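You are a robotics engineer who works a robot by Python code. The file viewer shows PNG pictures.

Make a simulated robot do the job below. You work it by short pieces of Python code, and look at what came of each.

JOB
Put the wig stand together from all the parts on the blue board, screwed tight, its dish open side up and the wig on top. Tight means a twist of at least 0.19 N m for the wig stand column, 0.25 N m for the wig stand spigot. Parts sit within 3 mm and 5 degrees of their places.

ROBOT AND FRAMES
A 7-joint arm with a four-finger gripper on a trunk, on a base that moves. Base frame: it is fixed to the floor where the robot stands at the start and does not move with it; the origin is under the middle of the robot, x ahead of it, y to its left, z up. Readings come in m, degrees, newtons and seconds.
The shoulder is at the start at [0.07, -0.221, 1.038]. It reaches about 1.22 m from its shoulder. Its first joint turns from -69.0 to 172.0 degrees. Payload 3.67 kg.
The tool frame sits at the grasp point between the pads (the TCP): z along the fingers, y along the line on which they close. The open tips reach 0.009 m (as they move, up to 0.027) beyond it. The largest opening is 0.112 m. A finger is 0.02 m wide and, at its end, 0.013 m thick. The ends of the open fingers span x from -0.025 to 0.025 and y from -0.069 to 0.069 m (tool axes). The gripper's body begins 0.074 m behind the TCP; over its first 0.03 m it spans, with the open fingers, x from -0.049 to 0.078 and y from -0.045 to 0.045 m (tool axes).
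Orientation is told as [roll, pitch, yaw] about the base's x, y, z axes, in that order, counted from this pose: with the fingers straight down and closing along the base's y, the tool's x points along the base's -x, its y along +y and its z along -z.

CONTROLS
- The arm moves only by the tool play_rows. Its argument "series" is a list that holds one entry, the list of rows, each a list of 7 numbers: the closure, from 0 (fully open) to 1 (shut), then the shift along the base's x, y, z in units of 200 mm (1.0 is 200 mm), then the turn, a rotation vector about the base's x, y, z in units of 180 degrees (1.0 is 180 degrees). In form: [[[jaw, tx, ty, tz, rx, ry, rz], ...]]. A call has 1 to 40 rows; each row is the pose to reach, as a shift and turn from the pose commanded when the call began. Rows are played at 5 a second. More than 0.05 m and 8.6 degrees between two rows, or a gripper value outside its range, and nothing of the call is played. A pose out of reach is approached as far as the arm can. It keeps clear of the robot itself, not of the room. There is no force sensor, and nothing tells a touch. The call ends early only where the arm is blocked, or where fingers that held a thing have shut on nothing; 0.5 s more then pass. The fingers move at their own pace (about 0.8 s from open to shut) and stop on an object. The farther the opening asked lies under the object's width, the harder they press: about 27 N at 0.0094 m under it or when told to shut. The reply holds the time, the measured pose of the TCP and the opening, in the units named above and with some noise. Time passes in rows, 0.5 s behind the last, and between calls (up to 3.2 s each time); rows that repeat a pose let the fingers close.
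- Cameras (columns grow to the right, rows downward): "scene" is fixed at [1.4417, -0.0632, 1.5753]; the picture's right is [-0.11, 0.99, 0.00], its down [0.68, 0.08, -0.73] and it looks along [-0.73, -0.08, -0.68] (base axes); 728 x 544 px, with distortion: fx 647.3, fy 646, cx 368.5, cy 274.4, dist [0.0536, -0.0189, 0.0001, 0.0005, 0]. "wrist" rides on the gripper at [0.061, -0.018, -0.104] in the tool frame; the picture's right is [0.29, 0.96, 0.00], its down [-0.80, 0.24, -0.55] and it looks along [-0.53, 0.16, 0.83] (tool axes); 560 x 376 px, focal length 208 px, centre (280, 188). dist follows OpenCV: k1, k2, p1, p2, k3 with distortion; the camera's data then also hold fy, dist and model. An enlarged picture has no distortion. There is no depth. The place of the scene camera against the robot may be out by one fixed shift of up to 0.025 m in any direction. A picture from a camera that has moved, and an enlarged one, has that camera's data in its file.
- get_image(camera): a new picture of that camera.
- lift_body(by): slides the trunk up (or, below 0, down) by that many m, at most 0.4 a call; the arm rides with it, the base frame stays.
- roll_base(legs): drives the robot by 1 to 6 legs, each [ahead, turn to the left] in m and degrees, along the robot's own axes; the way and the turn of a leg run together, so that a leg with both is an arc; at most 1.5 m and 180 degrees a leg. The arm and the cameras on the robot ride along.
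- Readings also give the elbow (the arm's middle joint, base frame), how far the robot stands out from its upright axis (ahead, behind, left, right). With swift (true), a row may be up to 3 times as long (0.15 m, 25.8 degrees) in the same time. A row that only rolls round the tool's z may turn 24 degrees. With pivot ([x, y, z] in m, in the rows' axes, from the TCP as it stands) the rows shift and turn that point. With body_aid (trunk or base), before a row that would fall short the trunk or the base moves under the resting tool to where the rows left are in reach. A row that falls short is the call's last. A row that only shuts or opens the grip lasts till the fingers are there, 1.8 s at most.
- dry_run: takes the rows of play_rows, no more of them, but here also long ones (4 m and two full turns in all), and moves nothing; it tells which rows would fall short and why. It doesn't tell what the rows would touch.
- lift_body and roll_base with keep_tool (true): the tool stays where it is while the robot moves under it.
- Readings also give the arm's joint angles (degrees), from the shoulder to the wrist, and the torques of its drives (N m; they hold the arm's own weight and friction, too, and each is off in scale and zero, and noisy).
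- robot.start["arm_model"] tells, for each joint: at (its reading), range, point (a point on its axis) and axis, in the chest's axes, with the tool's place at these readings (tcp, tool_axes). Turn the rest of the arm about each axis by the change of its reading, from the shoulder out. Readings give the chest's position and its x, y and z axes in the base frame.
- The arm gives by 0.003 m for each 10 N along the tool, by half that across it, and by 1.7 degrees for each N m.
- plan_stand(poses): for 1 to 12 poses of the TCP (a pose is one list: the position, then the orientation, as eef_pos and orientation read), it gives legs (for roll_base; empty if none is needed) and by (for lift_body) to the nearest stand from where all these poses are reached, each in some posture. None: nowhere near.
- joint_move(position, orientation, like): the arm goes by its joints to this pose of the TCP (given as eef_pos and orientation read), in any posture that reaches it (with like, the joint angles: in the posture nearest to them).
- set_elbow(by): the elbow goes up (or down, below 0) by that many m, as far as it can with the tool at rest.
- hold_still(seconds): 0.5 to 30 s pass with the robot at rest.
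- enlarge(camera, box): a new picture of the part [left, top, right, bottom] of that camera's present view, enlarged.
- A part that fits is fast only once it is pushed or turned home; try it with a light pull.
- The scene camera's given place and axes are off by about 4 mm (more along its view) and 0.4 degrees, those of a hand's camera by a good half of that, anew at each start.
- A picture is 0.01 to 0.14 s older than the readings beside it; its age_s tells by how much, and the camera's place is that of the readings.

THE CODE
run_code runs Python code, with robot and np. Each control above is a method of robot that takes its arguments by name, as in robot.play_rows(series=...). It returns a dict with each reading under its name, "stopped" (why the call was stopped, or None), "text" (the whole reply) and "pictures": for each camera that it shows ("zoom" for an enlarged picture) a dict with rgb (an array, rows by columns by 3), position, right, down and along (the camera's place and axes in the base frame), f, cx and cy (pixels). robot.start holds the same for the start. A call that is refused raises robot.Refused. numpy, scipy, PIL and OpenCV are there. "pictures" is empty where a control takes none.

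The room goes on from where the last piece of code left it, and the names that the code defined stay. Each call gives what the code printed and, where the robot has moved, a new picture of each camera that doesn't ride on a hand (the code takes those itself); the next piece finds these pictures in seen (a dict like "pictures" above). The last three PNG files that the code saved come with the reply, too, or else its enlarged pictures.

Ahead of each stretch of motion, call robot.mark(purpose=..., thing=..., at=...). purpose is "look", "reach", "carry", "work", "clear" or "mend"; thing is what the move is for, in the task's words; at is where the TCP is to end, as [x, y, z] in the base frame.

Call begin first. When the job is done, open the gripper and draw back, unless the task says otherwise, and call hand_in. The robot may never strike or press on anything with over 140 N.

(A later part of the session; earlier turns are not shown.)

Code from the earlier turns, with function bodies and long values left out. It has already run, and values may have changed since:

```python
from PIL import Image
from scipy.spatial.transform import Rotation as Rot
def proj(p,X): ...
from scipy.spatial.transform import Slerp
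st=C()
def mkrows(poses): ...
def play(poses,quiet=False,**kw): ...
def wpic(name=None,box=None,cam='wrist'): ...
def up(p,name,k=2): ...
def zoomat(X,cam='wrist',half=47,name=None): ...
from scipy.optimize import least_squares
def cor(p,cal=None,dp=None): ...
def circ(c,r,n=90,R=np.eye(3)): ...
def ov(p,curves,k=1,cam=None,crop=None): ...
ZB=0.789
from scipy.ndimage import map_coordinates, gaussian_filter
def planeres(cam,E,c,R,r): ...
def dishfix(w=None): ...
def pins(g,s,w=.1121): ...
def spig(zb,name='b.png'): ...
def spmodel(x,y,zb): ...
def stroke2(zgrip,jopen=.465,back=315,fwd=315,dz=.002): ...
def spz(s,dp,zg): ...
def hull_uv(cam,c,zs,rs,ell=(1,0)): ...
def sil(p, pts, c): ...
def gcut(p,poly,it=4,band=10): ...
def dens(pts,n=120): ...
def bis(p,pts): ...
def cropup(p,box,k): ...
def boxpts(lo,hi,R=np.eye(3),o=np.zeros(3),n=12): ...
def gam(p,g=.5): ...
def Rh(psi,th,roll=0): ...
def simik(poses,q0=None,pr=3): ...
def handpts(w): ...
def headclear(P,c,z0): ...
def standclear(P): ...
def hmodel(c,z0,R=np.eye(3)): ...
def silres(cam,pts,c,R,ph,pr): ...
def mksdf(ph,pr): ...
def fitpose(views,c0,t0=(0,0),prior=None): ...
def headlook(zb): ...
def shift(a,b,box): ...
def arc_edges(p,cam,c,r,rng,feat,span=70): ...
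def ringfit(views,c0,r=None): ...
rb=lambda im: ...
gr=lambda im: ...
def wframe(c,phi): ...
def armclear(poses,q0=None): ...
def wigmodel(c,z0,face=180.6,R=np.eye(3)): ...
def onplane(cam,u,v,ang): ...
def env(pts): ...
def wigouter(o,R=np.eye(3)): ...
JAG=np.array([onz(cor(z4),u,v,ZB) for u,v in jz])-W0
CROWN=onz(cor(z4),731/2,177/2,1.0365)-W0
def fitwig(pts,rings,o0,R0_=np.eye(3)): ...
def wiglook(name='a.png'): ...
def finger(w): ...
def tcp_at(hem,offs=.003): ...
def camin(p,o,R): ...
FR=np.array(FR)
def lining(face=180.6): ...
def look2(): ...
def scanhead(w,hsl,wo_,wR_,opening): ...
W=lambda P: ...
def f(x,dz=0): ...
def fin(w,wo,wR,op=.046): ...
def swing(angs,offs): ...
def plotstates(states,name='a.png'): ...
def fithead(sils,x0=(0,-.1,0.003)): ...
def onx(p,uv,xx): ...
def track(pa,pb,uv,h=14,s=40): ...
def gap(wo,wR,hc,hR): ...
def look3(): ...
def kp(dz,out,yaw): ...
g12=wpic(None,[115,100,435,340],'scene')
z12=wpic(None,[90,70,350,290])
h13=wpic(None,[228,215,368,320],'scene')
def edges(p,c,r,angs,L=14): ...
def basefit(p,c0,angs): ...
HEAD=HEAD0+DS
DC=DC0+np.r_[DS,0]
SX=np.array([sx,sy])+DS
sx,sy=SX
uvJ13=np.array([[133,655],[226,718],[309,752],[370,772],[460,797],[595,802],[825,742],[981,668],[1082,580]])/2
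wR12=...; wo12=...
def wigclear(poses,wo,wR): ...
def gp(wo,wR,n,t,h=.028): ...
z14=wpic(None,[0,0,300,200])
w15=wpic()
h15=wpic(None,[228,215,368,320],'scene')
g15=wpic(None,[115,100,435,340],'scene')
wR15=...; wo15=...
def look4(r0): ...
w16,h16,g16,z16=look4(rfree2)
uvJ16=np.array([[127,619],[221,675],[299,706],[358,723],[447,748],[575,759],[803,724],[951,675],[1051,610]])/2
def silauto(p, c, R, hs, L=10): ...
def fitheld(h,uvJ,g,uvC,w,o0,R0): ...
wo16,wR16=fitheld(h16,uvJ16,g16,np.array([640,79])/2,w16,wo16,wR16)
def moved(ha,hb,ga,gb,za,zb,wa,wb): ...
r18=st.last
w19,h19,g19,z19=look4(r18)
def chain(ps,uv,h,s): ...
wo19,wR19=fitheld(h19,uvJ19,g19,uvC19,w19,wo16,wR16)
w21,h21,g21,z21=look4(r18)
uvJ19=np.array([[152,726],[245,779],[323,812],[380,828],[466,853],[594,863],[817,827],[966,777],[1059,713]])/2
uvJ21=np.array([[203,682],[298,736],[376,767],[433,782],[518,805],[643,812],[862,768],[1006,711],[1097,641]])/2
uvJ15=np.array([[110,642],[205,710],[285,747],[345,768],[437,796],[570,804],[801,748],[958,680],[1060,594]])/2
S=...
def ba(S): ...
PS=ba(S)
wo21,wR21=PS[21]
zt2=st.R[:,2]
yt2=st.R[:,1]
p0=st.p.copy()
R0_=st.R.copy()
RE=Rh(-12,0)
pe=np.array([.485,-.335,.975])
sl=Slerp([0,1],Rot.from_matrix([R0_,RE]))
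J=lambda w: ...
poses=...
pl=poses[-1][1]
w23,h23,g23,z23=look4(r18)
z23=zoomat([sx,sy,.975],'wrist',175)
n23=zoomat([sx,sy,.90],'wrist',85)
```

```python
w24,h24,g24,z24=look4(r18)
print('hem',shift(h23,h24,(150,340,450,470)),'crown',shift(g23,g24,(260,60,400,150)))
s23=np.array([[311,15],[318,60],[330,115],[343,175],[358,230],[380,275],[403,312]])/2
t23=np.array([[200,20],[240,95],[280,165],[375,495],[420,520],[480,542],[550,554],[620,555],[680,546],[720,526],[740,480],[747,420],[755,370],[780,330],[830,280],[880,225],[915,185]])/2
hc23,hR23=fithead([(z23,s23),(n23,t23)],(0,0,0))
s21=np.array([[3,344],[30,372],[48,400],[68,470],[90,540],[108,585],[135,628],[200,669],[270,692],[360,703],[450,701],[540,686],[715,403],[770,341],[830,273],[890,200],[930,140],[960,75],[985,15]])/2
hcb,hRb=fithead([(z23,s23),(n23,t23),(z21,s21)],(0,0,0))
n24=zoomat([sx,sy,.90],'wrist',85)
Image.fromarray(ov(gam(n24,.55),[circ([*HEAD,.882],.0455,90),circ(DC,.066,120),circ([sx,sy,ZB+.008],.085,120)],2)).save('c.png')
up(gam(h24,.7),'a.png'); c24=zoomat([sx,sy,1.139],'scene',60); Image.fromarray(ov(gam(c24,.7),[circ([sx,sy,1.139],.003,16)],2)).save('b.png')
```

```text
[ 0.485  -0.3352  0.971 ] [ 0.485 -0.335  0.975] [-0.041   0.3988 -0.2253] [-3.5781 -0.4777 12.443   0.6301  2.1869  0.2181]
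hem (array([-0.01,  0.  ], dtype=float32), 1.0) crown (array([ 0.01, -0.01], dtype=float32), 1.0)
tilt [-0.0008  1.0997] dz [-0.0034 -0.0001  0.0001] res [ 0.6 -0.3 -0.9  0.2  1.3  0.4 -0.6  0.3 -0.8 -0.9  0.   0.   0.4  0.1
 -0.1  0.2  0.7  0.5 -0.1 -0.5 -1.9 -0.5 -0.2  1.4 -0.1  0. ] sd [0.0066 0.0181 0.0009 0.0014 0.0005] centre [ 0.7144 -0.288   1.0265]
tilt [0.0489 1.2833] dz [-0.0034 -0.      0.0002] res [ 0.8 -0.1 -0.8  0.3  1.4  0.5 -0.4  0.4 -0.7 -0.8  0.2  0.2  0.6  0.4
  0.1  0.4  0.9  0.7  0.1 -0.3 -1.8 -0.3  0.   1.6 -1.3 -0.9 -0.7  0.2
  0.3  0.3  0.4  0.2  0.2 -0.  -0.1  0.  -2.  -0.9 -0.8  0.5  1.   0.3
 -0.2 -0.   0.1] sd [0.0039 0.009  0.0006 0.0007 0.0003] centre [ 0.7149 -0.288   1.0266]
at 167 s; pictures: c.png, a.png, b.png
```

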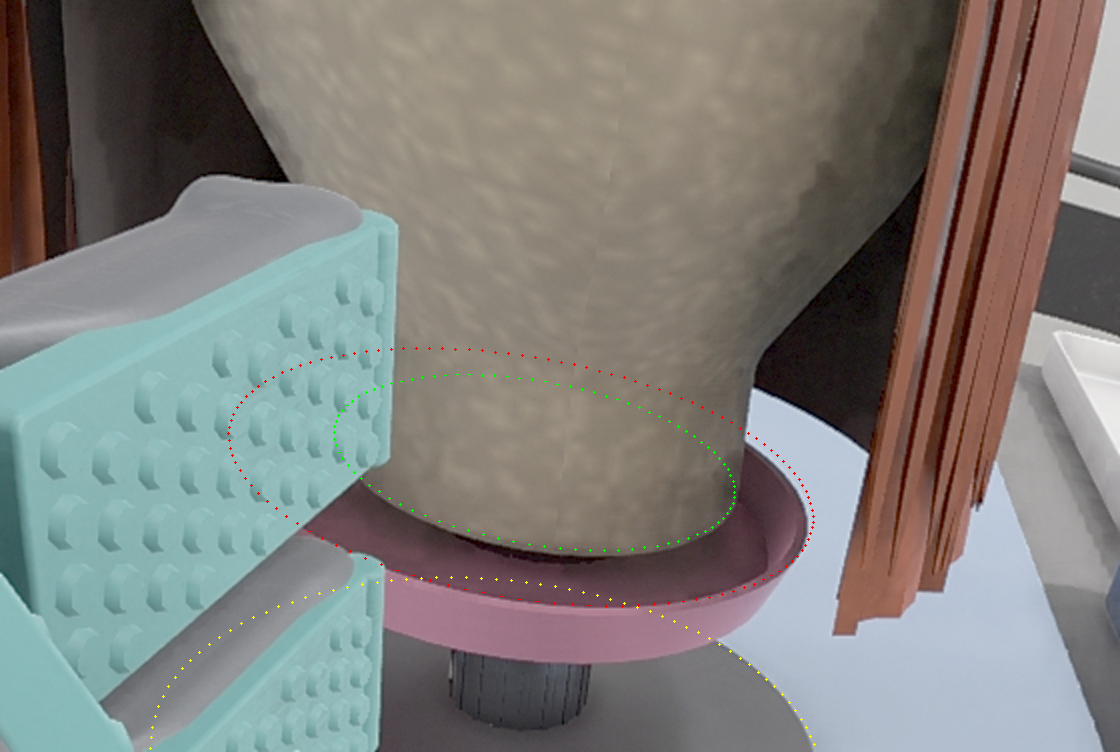

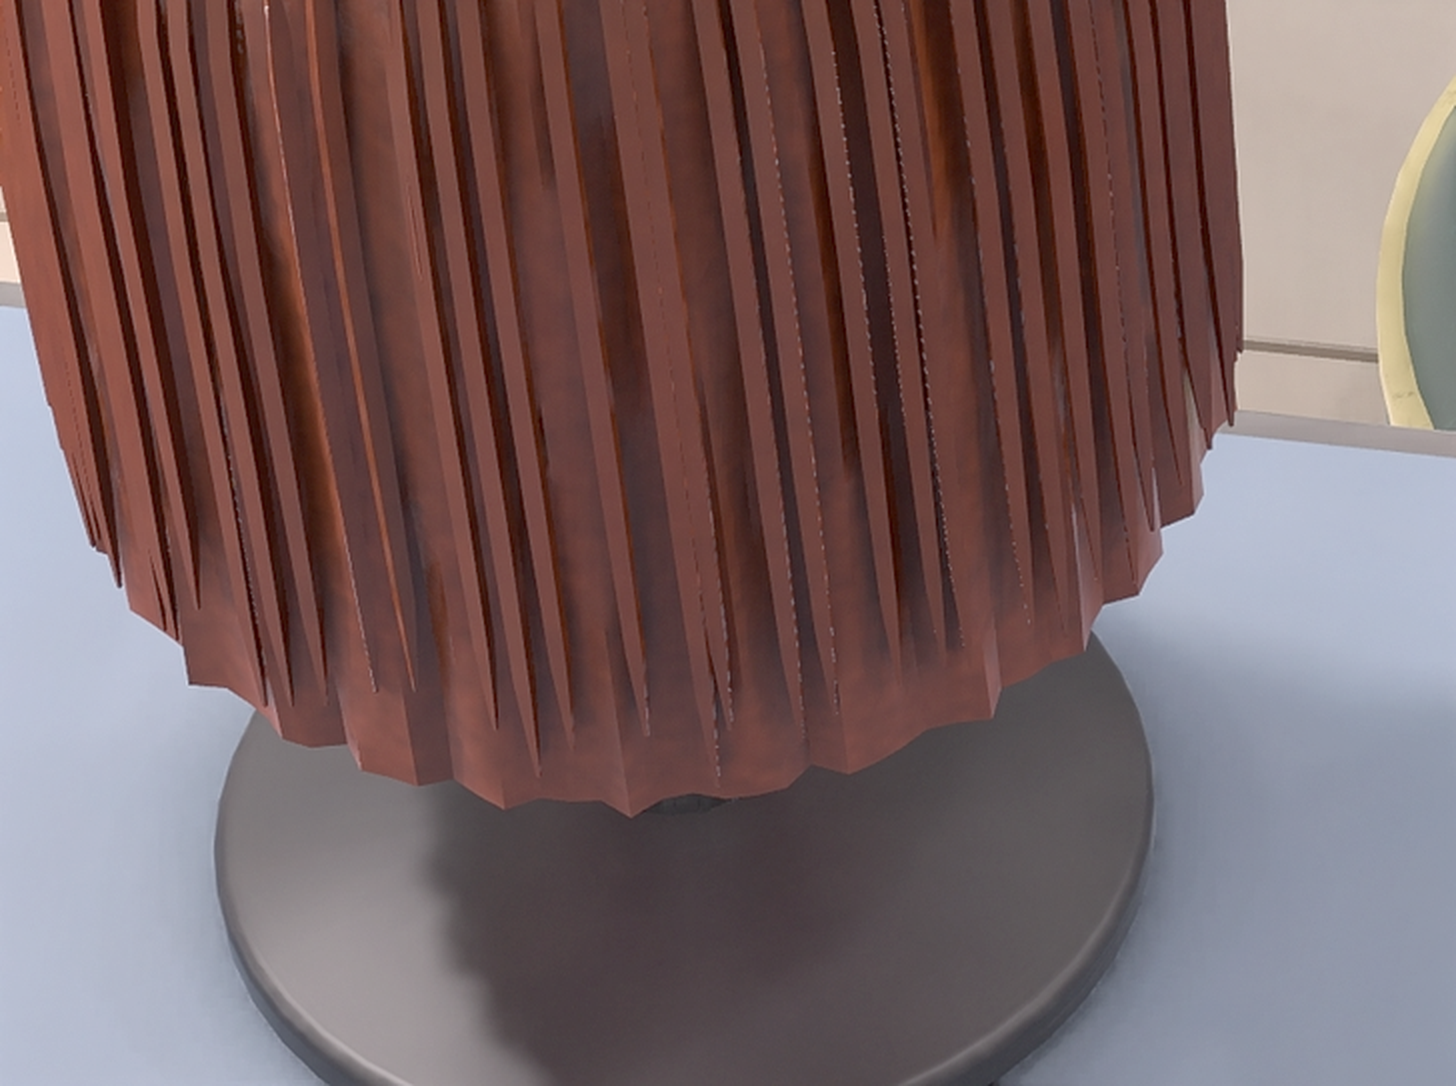

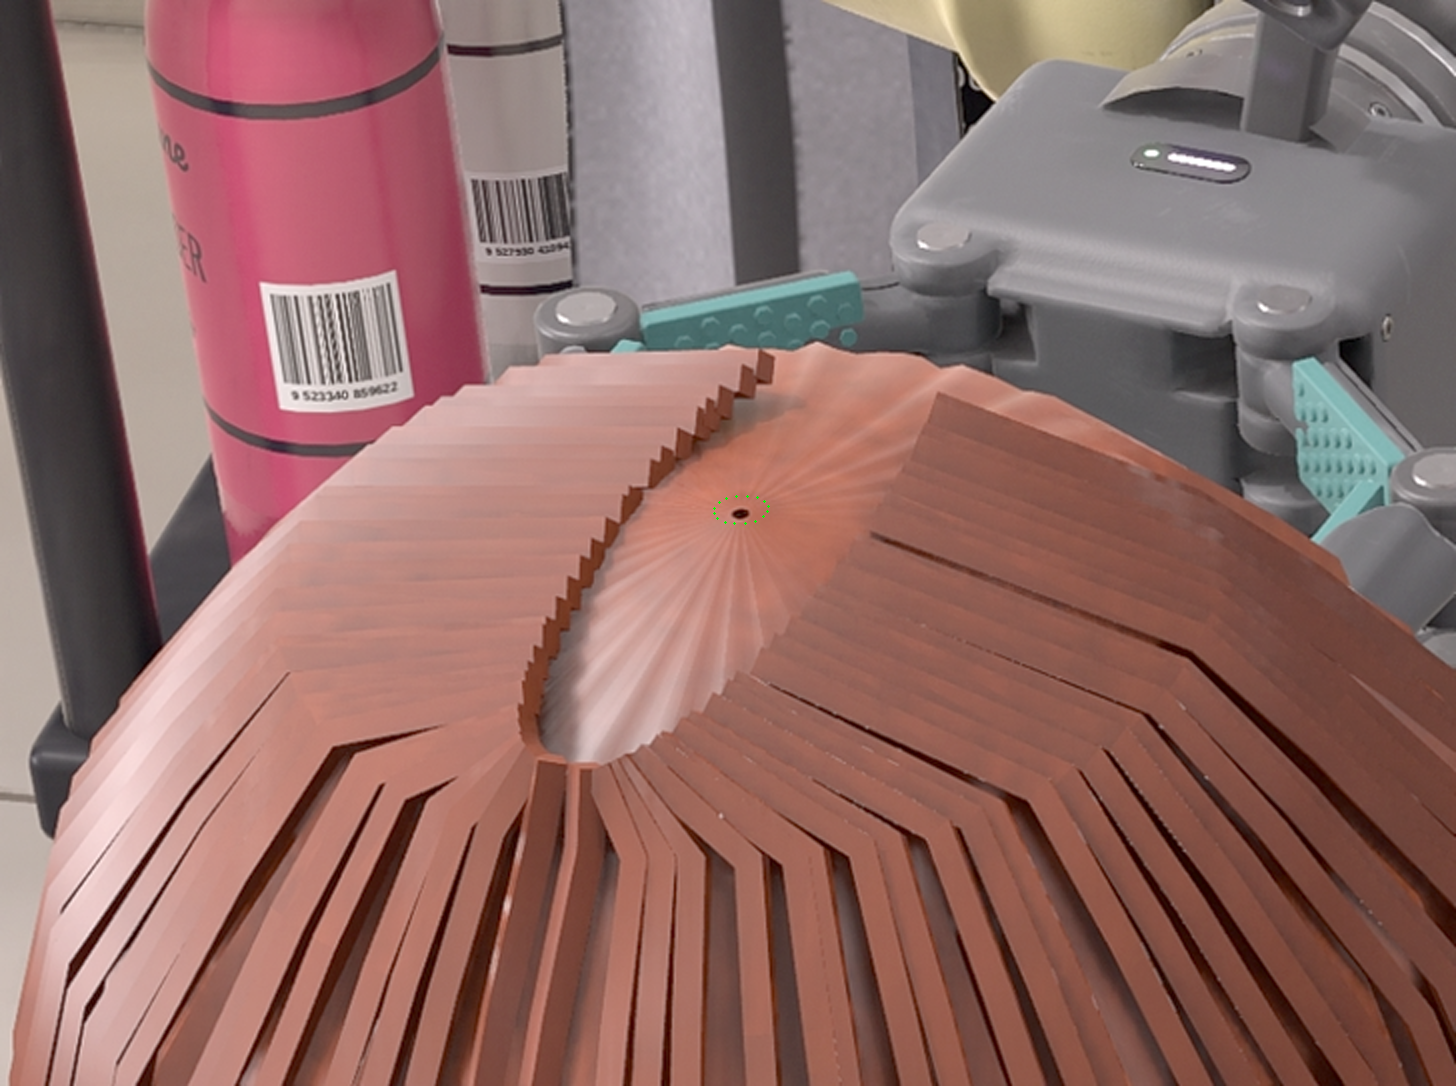

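```python
uvJ24=np.array([[189,684],[284,738],[361,770],[419,786],[503,809],[631,817],[849,774],[993,718],[1086,649]])/2
S[24]=dict(o=wo21,R=wR21,J=(h24,uvJ24),C=(c24,[740,514]),E=(n24,[834,635]),ring=(n24,[[754,387],[790,401],[830,425],[865,451]]))
PS=ba(S)
e=wpic(cam='scene'); s0=robot.start['pictures']['scene']['rgb']
Image.fromarray(np.hstack([s0,e['rgb']])).save('a.png')
d=np.abs(gaussian_filter(s0.astype(float),(1,1,0))-gaussian_filter(e['rgb'].astype(float),(1,1,0))).max(2)
Image.fromarray(np.clip(d*4,0,255).astype(np.uint8)).save('b.png')
```

```text
res 0.3248626577321617 E [-0.0639 -0.0723 -0.0008] L [-0.0448 -0.0721 -0.0012]
14 hem [ 0.6761 -0.2789  0.91  ] off [-0.0366  0.0096] crown [ 0.0389 -0.0133  1.1446] tilt 18.59 dir -17 yaw -13.3 sd [0.15 0.2 ]
15 hem [ 0.6747 -0.2809  0.9077] off [-0.0379  0.0076] crown [ 0.035  -0.0125  1.1434] tilt 17.81 dir -16 yaw -14.6 sd [0.14 0.25]
16 hem [ 0.7133 -0.2896  0.9124] off [ 0.0006 -0.0011] crown [-0.0024  0.0012  1.1599] tilt 0.85 dir 148 yaw -11.7 sd [0.19 0.49]
19 hem [ 0.7149 -0.2884  0.8909] off [0.0023 0.0001] crown [-0.0001  0.0008  1.1384] tilt 0.58 dir 171 yaw -11.6 sd [0.18 0.49]
21 hem [ 0.6974 -0.2869  0.8921] off [-0.0152  0.0016] crown [0.0014 0.0001 1.139 ] tilt 3.86 dir -7 yaw -10.4 sd [0.16 0.39]
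24 hem [ 0.6991 -0.2886  0.8919] off [-0.0135 -0.    ] crown [0.0011 0.0002 1.139 ] tilt 3.37 dir -0 yaw -10.5 sd [0.11 0.26]
at 167 s; pictures: a.png, b.png
```

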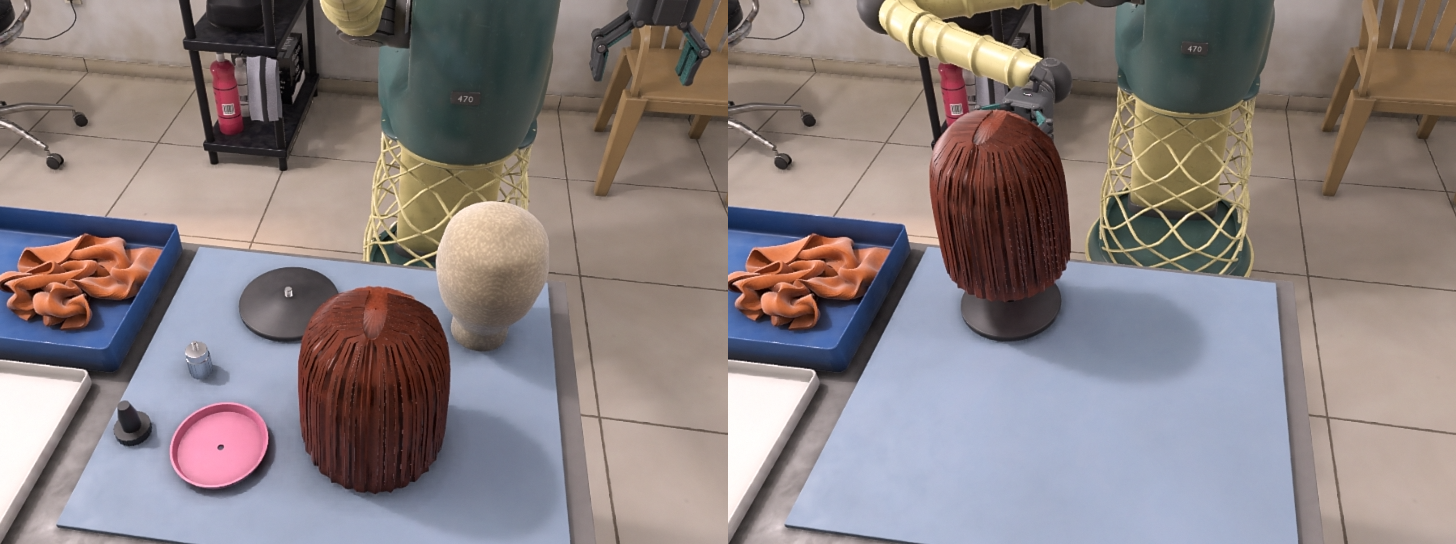

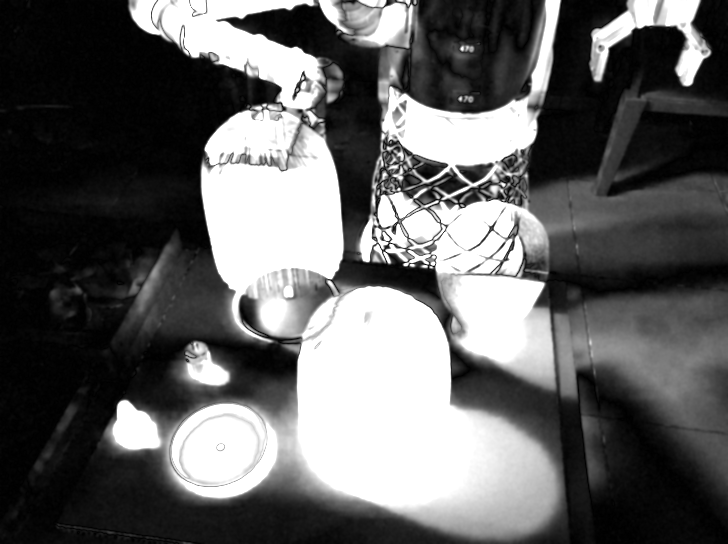

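Request:
hand_in()

```text
Handed in.
```

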